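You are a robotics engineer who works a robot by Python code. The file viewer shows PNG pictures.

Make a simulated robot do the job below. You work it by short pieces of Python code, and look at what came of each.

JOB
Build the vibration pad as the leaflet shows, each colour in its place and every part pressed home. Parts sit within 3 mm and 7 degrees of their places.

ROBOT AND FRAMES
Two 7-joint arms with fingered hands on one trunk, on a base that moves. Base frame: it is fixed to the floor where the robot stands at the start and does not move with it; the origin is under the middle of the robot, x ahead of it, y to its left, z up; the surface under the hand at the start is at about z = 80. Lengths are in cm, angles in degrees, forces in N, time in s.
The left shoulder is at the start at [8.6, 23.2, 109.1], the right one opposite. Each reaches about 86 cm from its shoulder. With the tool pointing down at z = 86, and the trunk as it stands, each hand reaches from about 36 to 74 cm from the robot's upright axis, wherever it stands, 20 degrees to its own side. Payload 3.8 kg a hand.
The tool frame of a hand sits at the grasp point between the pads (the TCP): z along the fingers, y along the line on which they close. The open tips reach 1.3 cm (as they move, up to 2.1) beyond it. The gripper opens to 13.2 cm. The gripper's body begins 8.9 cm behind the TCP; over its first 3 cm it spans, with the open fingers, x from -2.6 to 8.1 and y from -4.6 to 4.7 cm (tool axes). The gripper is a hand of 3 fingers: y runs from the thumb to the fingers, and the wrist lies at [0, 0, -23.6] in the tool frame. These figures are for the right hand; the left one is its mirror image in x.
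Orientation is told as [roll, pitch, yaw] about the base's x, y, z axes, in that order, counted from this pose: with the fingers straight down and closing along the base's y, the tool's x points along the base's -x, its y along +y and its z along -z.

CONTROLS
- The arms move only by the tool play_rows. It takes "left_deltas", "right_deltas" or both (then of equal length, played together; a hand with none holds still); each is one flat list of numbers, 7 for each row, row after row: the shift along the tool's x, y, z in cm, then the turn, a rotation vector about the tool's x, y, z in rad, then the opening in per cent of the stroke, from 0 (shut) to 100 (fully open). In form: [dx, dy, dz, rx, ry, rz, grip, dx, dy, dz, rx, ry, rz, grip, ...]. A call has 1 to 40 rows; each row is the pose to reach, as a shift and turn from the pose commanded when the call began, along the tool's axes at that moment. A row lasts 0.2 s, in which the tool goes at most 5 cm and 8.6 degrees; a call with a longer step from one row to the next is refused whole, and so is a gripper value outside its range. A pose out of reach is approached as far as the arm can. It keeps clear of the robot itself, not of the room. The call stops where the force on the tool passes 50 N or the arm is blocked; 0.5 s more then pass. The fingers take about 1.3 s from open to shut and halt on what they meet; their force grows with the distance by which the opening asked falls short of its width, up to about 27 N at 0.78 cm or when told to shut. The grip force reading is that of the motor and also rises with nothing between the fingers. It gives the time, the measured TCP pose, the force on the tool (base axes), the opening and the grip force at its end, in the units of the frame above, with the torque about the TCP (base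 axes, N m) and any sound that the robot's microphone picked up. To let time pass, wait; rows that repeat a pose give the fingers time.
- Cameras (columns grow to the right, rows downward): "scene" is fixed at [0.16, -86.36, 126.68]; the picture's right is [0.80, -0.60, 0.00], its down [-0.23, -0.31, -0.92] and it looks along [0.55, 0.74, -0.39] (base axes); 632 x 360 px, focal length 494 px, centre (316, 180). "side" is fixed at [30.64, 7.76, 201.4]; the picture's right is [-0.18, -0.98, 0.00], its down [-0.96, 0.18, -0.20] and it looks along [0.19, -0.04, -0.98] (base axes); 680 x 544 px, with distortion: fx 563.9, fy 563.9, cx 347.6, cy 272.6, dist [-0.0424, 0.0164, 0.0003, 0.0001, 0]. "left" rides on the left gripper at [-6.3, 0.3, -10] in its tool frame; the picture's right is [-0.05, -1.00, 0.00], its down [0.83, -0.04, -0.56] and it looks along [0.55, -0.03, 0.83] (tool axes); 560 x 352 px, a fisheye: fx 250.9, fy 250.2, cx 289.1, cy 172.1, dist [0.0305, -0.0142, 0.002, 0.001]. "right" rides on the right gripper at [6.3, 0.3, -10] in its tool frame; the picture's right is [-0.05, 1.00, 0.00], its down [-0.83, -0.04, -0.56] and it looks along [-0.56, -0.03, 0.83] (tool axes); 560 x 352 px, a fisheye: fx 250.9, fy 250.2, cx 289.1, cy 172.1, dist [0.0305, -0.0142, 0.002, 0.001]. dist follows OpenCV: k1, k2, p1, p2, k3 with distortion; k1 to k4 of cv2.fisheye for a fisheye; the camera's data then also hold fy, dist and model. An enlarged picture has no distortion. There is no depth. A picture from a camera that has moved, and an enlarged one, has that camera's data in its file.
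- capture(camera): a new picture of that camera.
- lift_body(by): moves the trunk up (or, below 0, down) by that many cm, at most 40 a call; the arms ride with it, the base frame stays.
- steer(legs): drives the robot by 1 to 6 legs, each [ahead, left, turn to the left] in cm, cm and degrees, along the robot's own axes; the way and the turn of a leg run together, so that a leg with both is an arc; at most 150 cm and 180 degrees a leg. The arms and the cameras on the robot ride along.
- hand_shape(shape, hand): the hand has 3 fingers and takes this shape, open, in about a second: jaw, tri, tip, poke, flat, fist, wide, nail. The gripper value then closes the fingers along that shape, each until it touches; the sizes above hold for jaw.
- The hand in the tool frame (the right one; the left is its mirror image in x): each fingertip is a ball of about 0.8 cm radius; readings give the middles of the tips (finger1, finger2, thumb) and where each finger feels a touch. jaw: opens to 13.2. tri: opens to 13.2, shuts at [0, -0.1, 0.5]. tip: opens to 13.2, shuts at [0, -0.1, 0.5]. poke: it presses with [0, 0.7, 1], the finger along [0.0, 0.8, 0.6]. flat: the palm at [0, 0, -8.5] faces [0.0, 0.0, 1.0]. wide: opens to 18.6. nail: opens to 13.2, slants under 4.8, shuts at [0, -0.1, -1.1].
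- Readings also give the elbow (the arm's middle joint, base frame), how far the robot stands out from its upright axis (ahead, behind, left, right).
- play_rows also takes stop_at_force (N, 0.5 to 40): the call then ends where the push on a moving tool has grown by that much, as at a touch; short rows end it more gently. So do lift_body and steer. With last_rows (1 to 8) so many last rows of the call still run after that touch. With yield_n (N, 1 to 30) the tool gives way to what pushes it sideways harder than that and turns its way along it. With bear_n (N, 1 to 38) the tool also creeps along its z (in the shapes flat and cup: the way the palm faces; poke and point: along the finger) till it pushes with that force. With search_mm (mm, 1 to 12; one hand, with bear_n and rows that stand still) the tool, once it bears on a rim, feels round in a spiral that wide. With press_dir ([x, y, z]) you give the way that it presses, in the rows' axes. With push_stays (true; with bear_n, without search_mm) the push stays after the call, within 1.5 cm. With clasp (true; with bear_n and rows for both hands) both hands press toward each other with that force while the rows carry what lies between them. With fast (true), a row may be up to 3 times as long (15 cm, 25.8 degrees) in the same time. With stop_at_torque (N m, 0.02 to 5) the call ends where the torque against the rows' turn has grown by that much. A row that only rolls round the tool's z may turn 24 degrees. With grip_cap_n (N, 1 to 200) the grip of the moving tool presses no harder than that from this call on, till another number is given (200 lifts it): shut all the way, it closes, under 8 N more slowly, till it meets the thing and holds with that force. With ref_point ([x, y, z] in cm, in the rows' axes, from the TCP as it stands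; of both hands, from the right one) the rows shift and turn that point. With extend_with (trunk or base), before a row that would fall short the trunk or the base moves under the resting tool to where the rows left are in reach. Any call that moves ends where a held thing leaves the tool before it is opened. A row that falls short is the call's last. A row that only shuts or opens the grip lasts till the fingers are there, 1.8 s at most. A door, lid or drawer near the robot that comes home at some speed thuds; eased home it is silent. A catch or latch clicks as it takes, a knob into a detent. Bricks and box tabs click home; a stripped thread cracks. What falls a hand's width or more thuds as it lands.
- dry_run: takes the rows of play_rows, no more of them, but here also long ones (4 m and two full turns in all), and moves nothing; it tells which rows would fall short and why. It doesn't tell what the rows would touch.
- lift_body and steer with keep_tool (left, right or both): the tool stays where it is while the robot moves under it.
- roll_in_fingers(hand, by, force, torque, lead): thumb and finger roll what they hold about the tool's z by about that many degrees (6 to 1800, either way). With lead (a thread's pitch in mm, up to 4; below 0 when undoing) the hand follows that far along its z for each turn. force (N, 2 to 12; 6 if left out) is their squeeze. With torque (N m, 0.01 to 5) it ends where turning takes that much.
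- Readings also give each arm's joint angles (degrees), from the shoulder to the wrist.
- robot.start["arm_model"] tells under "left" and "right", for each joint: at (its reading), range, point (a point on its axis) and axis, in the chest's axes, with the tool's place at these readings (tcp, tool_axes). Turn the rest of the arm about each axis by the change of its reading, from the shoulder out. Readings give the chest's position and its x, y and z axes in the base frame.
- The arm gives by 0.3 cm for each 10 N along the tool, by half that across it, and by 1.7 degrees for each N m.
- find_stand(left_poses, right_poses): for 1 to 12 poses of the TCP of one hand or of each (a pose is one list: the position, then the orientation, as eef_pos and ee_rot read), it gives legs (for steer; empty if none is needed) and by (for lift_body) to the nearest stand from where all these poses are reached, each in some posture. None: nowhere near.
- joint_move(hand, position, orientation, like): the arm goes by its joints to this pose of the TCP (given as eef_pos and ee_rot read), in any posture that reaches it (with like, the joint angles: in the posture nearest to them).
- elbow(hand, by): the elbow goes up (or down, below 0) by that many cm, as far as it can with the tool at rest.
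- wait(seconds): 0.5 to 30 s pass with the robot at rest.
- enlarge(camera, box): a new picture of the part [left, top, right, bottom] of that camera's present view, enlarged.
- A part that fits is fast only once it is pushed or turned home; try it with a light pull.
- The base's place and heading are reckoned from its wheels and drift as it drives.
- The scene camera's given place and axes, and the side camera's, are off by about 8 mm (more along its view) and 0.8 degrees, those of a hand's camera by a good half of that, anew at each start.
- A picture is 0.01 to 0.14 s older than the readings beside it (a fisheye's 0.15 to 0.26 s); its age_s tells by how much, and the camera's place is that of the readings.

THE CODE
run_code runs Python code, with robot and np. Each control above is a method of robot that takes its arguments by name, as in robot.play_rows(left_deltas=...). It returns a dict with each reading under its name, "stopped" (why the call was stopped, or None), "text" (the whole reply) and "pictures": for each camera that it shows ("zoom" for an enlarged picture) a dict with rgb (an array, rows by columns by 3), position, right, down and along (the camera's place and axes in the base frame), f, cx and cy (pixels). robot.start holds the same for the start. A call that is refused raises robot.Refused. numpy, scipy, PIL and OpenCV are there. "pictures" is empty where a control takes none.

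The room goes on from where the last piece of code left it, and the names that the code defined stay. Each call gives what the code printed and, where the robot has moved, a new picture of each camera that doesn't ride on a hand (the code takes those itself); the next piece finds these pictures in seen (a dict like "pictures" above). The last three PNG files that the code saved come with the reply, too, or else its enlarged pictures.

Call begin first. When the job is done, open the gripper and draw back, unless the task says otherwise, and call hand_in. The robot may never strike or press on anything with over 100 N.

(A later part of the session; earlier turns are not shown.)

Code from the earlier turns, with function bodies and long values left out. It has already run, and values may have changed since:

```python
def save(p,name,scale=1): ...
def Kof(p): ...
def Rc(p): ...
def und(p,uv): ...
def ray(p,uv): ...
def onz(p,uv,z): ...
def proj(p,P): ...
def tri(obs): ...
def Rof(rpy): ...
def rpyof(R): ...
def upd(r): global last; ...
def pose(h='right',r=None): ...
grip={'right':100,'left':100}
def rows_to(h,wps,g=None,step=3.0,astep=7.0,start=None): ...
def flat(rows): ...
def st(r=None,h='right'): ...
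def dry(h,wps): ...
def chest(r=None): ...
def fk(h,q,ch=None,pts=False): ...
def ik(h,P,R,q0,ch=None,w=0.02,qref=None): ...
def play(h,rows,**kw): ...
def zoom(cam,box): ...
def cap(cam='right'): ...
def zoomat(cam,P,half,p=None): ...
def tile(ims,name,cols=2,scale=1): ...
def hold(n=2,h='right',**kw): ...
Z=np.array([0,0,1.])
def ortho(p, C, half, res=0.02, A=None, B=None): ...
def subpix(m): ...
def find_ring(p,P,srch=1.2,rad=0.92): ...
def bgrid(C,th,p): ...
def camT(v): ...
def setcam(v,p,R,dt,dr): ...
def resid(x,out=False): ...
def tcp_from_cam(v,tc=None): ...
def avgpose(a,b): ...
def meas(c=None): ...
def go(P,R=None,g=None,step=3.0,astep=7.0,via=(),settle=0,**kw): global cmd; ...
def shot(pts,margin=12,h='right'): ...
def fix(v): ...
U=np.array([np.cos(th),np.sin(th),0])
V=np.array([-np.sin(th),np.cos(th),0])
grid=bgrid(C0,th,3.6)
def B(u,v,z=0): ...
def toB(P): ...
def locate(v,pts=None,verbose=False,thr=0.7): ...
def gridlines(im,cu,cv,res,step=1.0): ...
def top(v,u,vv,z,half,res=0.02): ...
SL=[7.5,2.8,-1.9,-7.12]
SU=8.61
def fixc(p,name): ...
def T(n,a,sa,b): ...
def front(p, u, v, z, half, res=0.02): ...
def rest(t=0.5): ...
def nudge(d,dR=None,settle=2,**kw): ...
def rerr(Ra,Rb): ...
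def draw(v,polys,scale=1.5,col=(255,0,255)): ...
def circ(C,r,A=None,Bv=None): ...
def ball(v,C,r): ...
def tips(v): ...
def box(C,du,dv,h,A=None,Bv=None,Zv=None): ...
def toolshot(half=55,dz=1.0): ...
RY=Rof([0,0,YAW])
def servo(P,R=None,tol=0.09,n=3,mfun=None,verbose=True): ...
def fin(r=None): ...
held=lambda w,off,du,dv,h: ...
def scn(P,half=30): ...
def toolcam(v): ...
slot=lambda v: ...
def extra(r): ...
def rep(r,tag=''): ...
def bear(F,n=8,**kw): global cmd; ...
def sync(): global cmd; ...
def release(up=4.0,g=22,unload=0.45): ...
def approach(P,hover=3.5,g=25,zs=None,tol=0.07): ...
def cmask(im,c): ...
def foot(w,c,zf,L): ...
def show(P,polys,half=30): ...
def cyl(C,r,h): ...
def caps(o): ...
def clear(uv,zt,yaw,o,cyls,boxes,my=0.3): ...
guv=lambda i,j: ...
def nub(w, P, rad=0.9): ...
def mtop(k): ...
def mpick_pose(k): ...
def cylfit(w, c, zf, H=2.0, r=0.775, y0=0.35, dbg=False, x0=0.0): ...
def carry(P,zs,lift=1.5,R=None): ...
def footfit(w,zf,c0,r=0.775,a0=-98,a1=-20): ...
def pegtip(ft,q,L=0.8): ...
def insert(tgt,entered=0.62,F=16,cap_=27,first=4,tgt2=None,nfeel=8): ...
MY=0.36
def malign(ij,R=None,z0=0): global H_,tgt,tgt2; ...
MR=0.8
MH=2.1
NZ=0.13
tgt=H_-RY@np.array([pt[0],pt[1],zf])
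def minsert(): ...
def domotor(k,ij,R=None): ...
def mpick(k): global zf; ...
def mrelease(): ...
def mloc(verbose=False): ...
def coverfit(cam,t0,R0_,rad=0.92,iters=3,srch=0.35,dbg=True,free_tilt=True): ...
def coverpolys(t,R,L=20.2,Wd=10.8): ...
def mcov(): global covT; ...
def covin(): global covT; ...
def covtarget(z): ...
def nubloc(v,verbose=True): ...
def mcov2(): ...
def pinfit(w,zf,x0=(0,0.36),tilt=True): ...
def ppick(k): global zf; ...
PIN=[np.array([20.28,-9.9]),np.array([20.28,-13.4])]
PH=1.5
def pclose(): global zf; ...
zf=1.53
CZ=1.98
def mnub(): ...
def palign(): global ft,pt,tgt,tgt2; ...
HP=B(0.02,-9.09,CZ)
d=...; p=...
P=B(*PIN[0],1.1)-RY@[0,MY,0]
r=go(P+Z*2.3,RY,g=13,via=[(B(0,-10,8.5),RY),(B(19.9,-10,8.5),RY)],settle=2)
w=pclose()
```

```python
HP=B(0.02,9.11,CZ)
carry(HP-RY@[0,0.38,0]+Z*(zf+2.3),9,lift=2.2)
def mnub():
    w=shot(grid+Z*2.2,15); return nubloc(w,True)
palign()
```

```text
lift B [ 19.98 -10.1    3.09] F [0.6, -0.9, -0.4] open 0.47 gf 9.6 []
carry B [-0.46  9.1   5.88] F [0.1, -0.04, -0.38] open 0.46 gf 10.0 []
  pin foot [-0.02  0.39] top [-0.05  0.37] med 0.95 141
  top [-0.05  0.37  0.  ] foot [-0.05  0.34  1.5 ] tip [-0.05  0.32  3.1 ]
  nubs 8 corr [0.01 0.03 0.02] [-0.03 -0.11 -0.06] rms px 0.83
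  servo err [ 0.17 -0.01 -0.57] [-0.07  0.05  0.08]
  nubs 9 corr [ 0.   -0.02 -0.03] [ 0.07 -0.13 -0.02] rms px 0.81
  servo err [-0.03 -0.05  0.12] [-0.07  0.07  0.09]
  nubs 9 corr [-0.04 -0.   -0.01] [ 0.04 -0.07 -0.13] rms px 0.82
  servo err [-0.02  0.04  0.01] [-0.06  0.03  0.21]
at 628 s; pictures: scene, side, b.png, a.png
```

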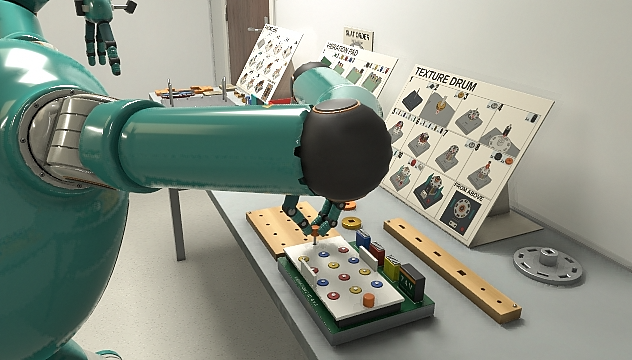

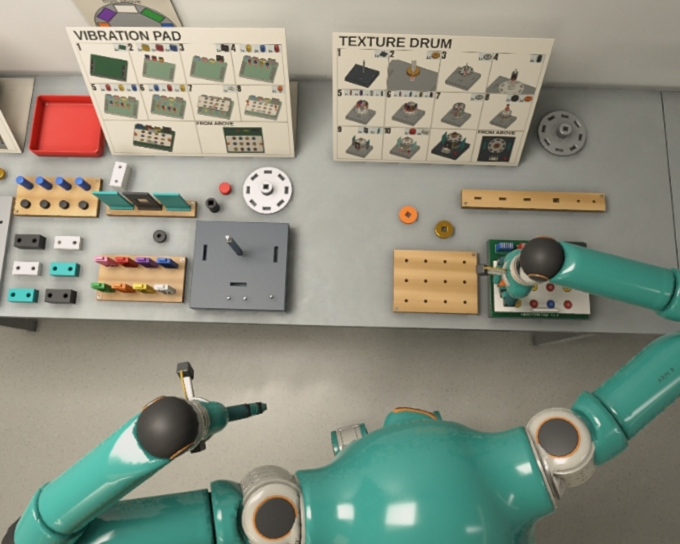

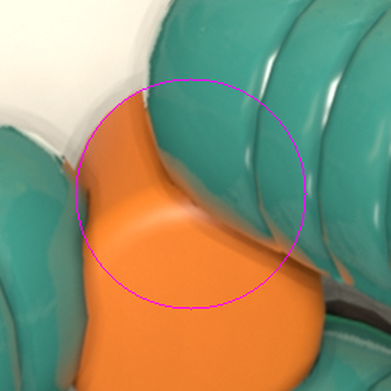

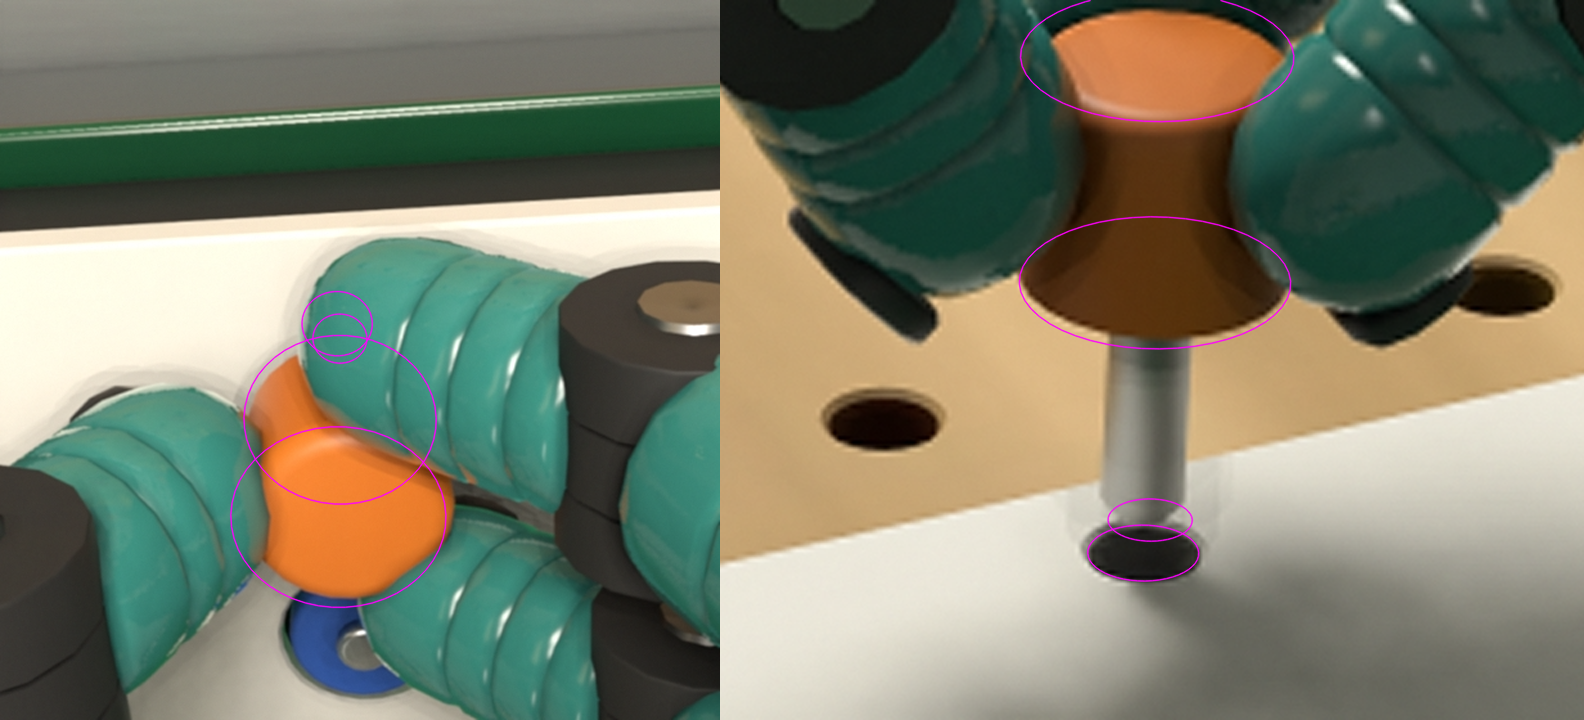

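```python
r=bear(3,16); rep(r); p,R=mnub(); d=toB(p)-toB(tgt); print(d)
if d[2]<1.1:
    r=nudge(-(U*d[0]+V*d[1]),settle=1,grip_cap_n=20)
    r=bear(6,10); rep(r); p,R=mnub(); d=toB(p)-toB(tgt); print(d)
    if d[2]<0.75:
        r=bear(13,12); rep(r); print(r.get('right_touch')); p,R=mnub(); d=toB(p)-toB(tgt); print(d)
show(HP+Z*0.3,cyl(HP,0.8,PH),22)
```

```text
B [-0.14  9.15  4.54] F [0.24, 0.1, 1.24] open 0.51 gf 10.3 []
  nubs 9 corr [-0.09 -0.01 -0.01] [ 0.06 -0.09 -0.04] rms px 0.77
[0.01 0.04 1.04]
 B [-0.36  9.1   3.93] F [-0.58, 0.15, 3.18] open 0.48 gf 20.0 []
  nubs 9 corr [0.04 0.08 0.02] [ 0.02 -0.08 -0.03] rms px 0.79
[ 0.03 -0.02  0.49]
 B [-0.3   9.19  3.25] F [-1.25, 0.57, 9.74] open 0.49 gf 20.0 ['heard: snap']
[[0.53, 0.64, 0.48], [-0.68, 0.76, 0.58], [-0.05, -0.61, 0.59]]
  nubs 8 corr [-0.02 -0.01  0.05] [ 0.01 -0.07 -0.04] rms px 0.71
[-0.02  0.04 -0.16]
at 637 s; pictures: scene, side, a.png
```

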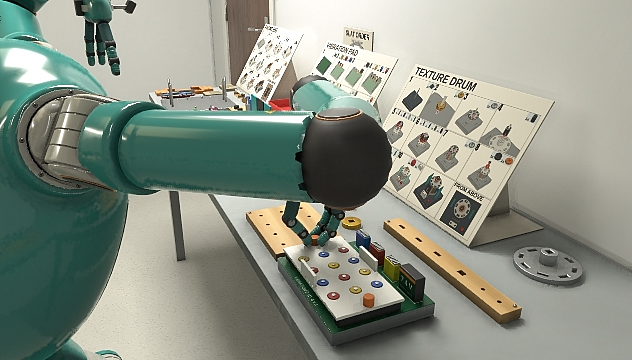

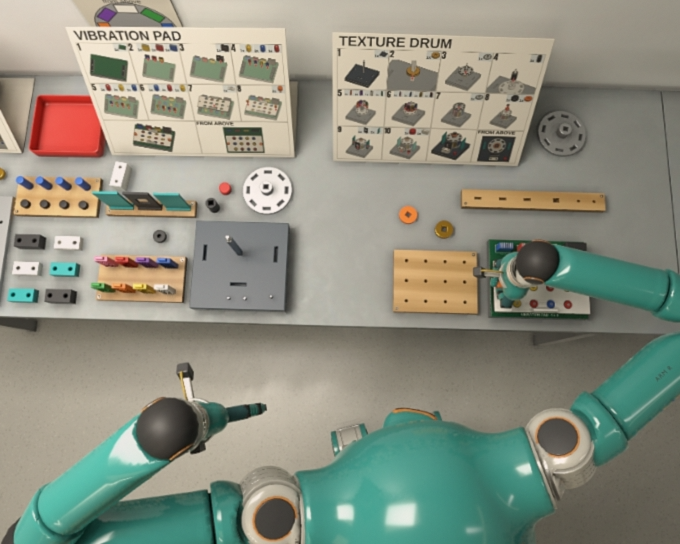

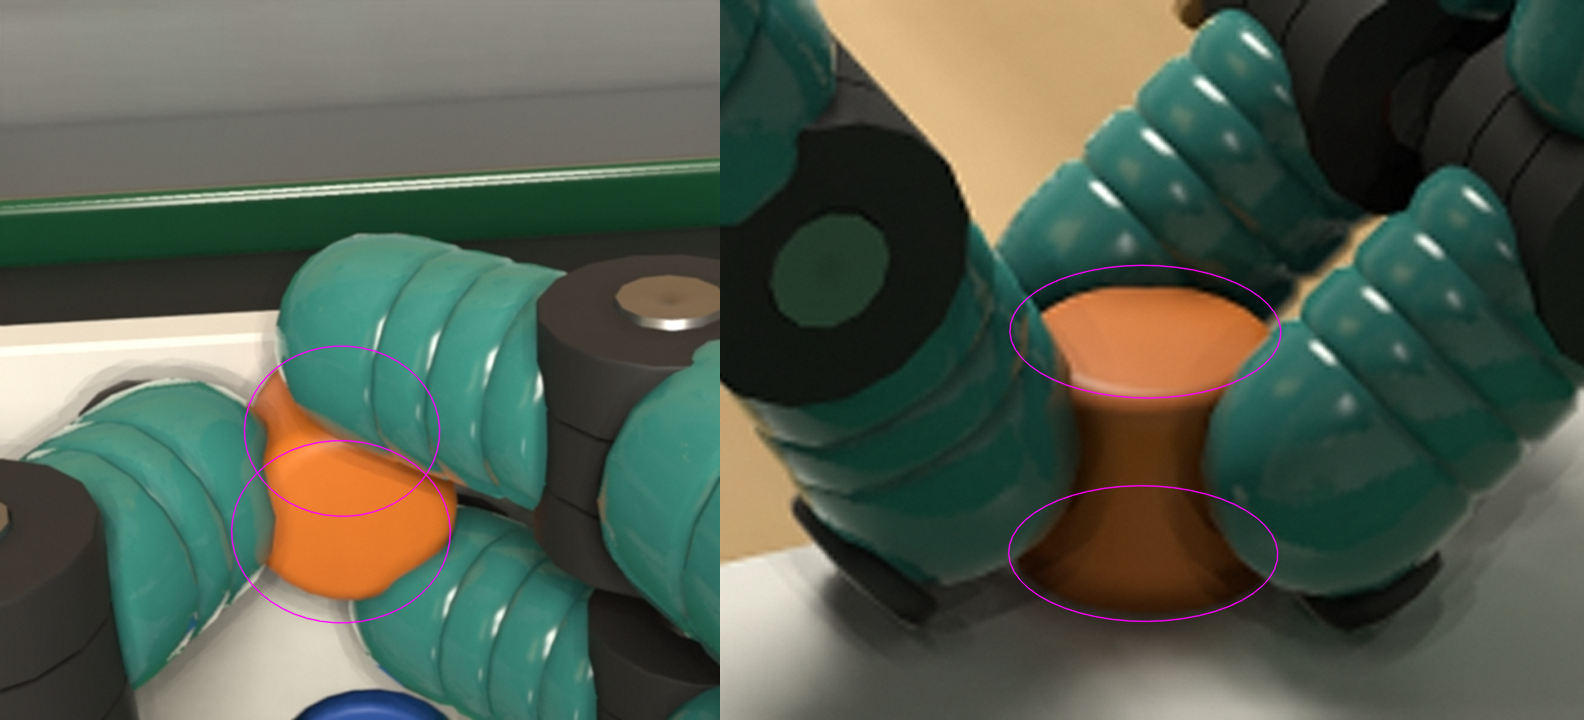

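```python
r=nudge(Z*0.65,settle=2); rep(r)
grip['right']=15; r=hold(2); print(r.get('right_touch'))
r=nudge(Z*5,step=1,settle=1); rep(r); sync()
r=go(B(2,-1,16),RY,g=100,settle=2); rest()
w=shot(np.array([B(a,b*11,2) for a in(11,-6) for b in (1,-1)]),5); nubloc(w); t,R=coverfit(fix(w),B(0,0,1.97),RY,rad=0.905); print('cover',toB(t),rerr(R,RY))
for i in range(3): print([ (toB(nub(fix(w),B(*guv(i,j),MH+NZ),0.6))[:2]-guv(i,j)).round(2).tolist() for j in range(4)])
save(top(w,2,0,2.0,(12,10),0.025),'c.png')
r=go(B(-6,-18,24),RY,step=2.5,settle=2); rest(); st(); print(r['right_elbow'])
polys=sum([cyl(B(*guv(i,j)),MR,MH)[1:] for i in range(3) for j in range(4)],[])+sum([box(B(SU,v,0),1.25,2.8,2.8) for v in SL[:3]],[])+box(B(SU,SL[3],0),1.75,4.3,3.95)+[circ(B(0,s*9.1,3.38),0.75) for s in(1,-1)]
save(draw(scn(B(2,0,2),88),polys,2),'b.png')
save(zoom('side',[470,222,610,334]),'a.png',1.4)
```

```text
B [-0.35  9.23  3.49] F [-1.12, 1.21, -0.55] open 0.41 gf 20.3 []
None
 B [-0.28  9.29  8.4 ] F [0.5, -0.1, -0.1] open 2.18 gf 0.0 []
  nubs 12 corr [ 0.02 -0.04 -0.02] [-0.03 -0.03 -0.03] rms px 0.53
  cover n 288 med 0.005 rad 0.907
cover [0.02 0.03 2.03] [-0.05  0.25 -0.08]
[[0.01, 0.0], [-0.0, 0.01], [0.0, 0.02], [-0.0, 0.0]]
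[[-0.0, 0.04], [-0.01, 0.03], [-0.02, 0.0], [-0.02, -0.01]]
[[0.01, -0.02], [-0.01, -0.01], [0.02, -0.03], [-0.02, -0.05]]
t=645.4 pos=[33.45, -51.92, 106.63] rot=[-0.1, 0.0, -102.3] F=[-0.9, 1.3, 0.2] open=13.17 gf=0.2 stopped=None
[4.93, -50.83, 121.85]
at 645 s; pictures: scene, side, c.png, b.png, a.png
```

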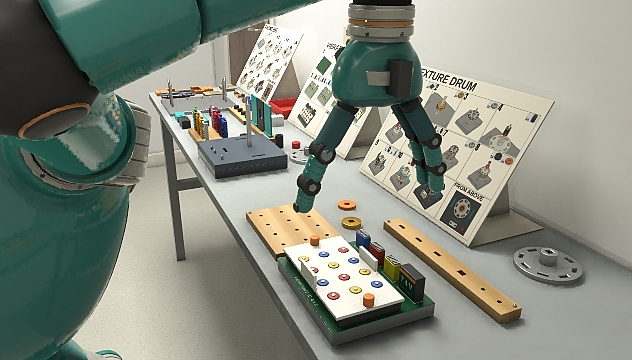

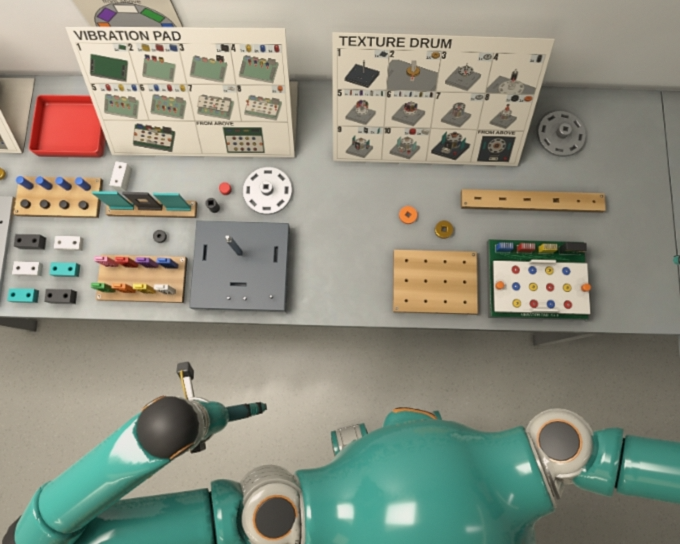

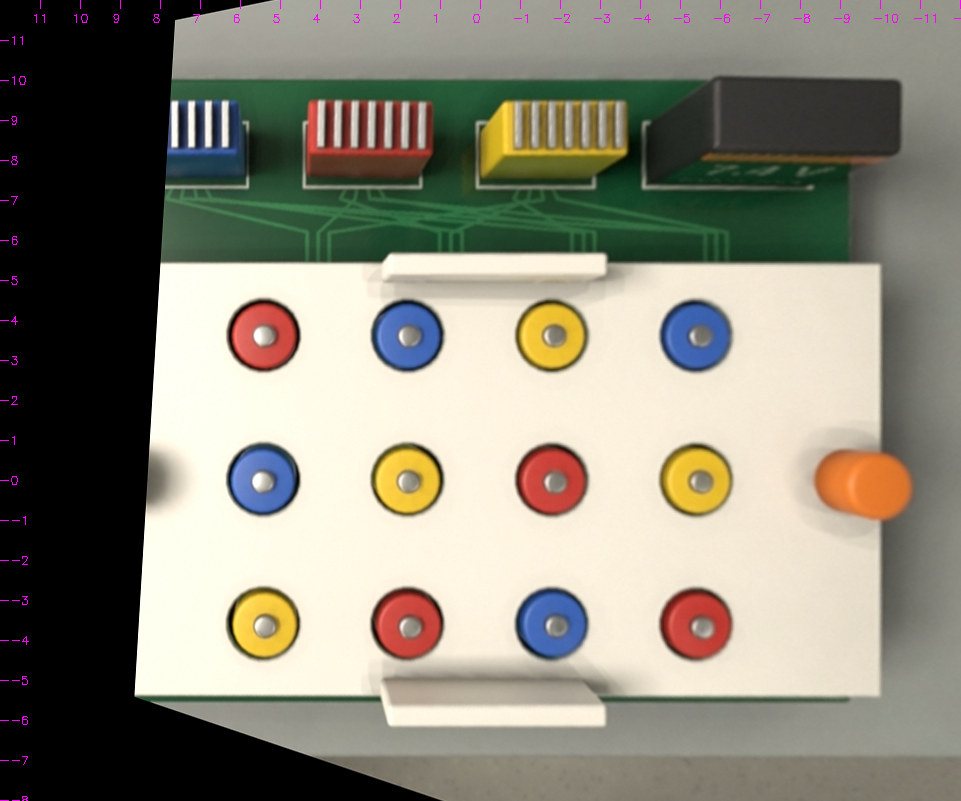

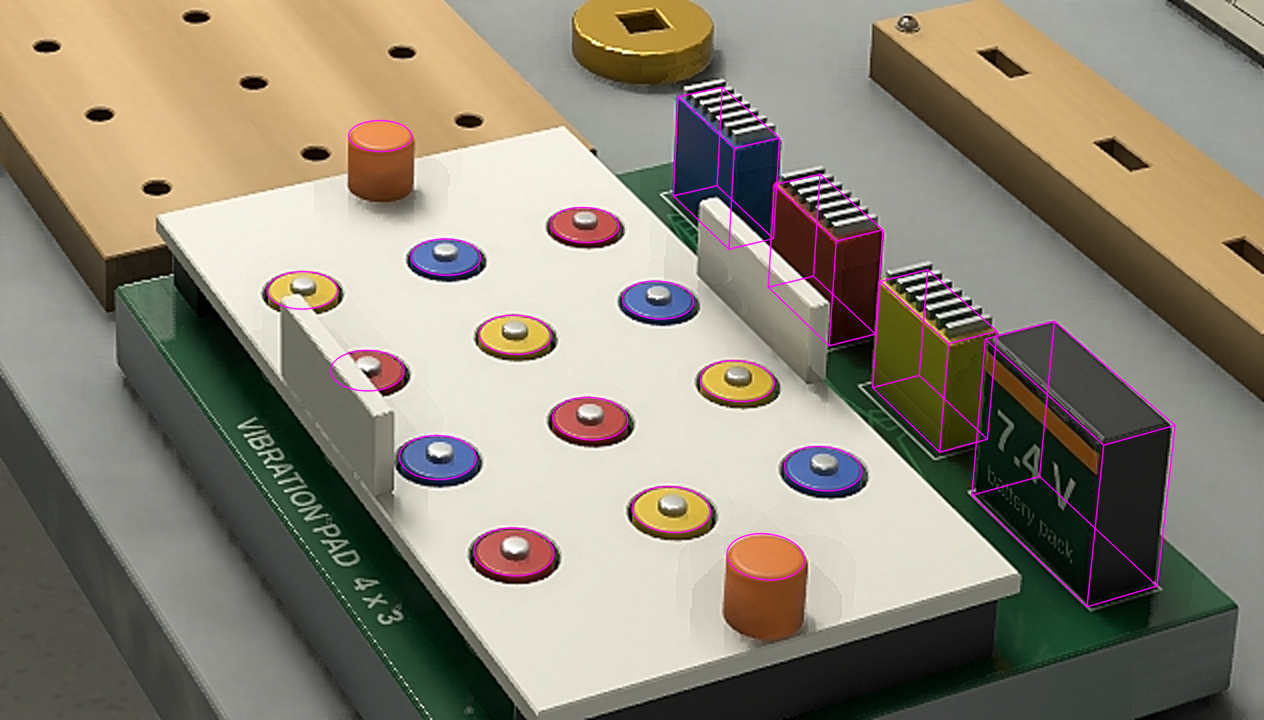

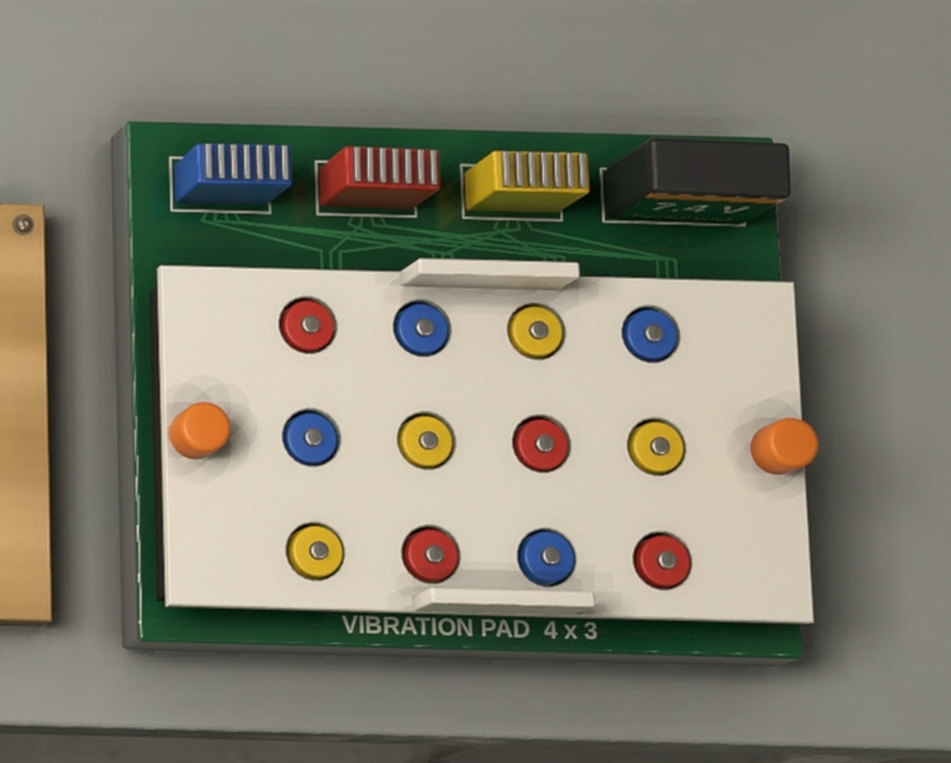

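Request:
hand_in()

```text
Handed in.
```

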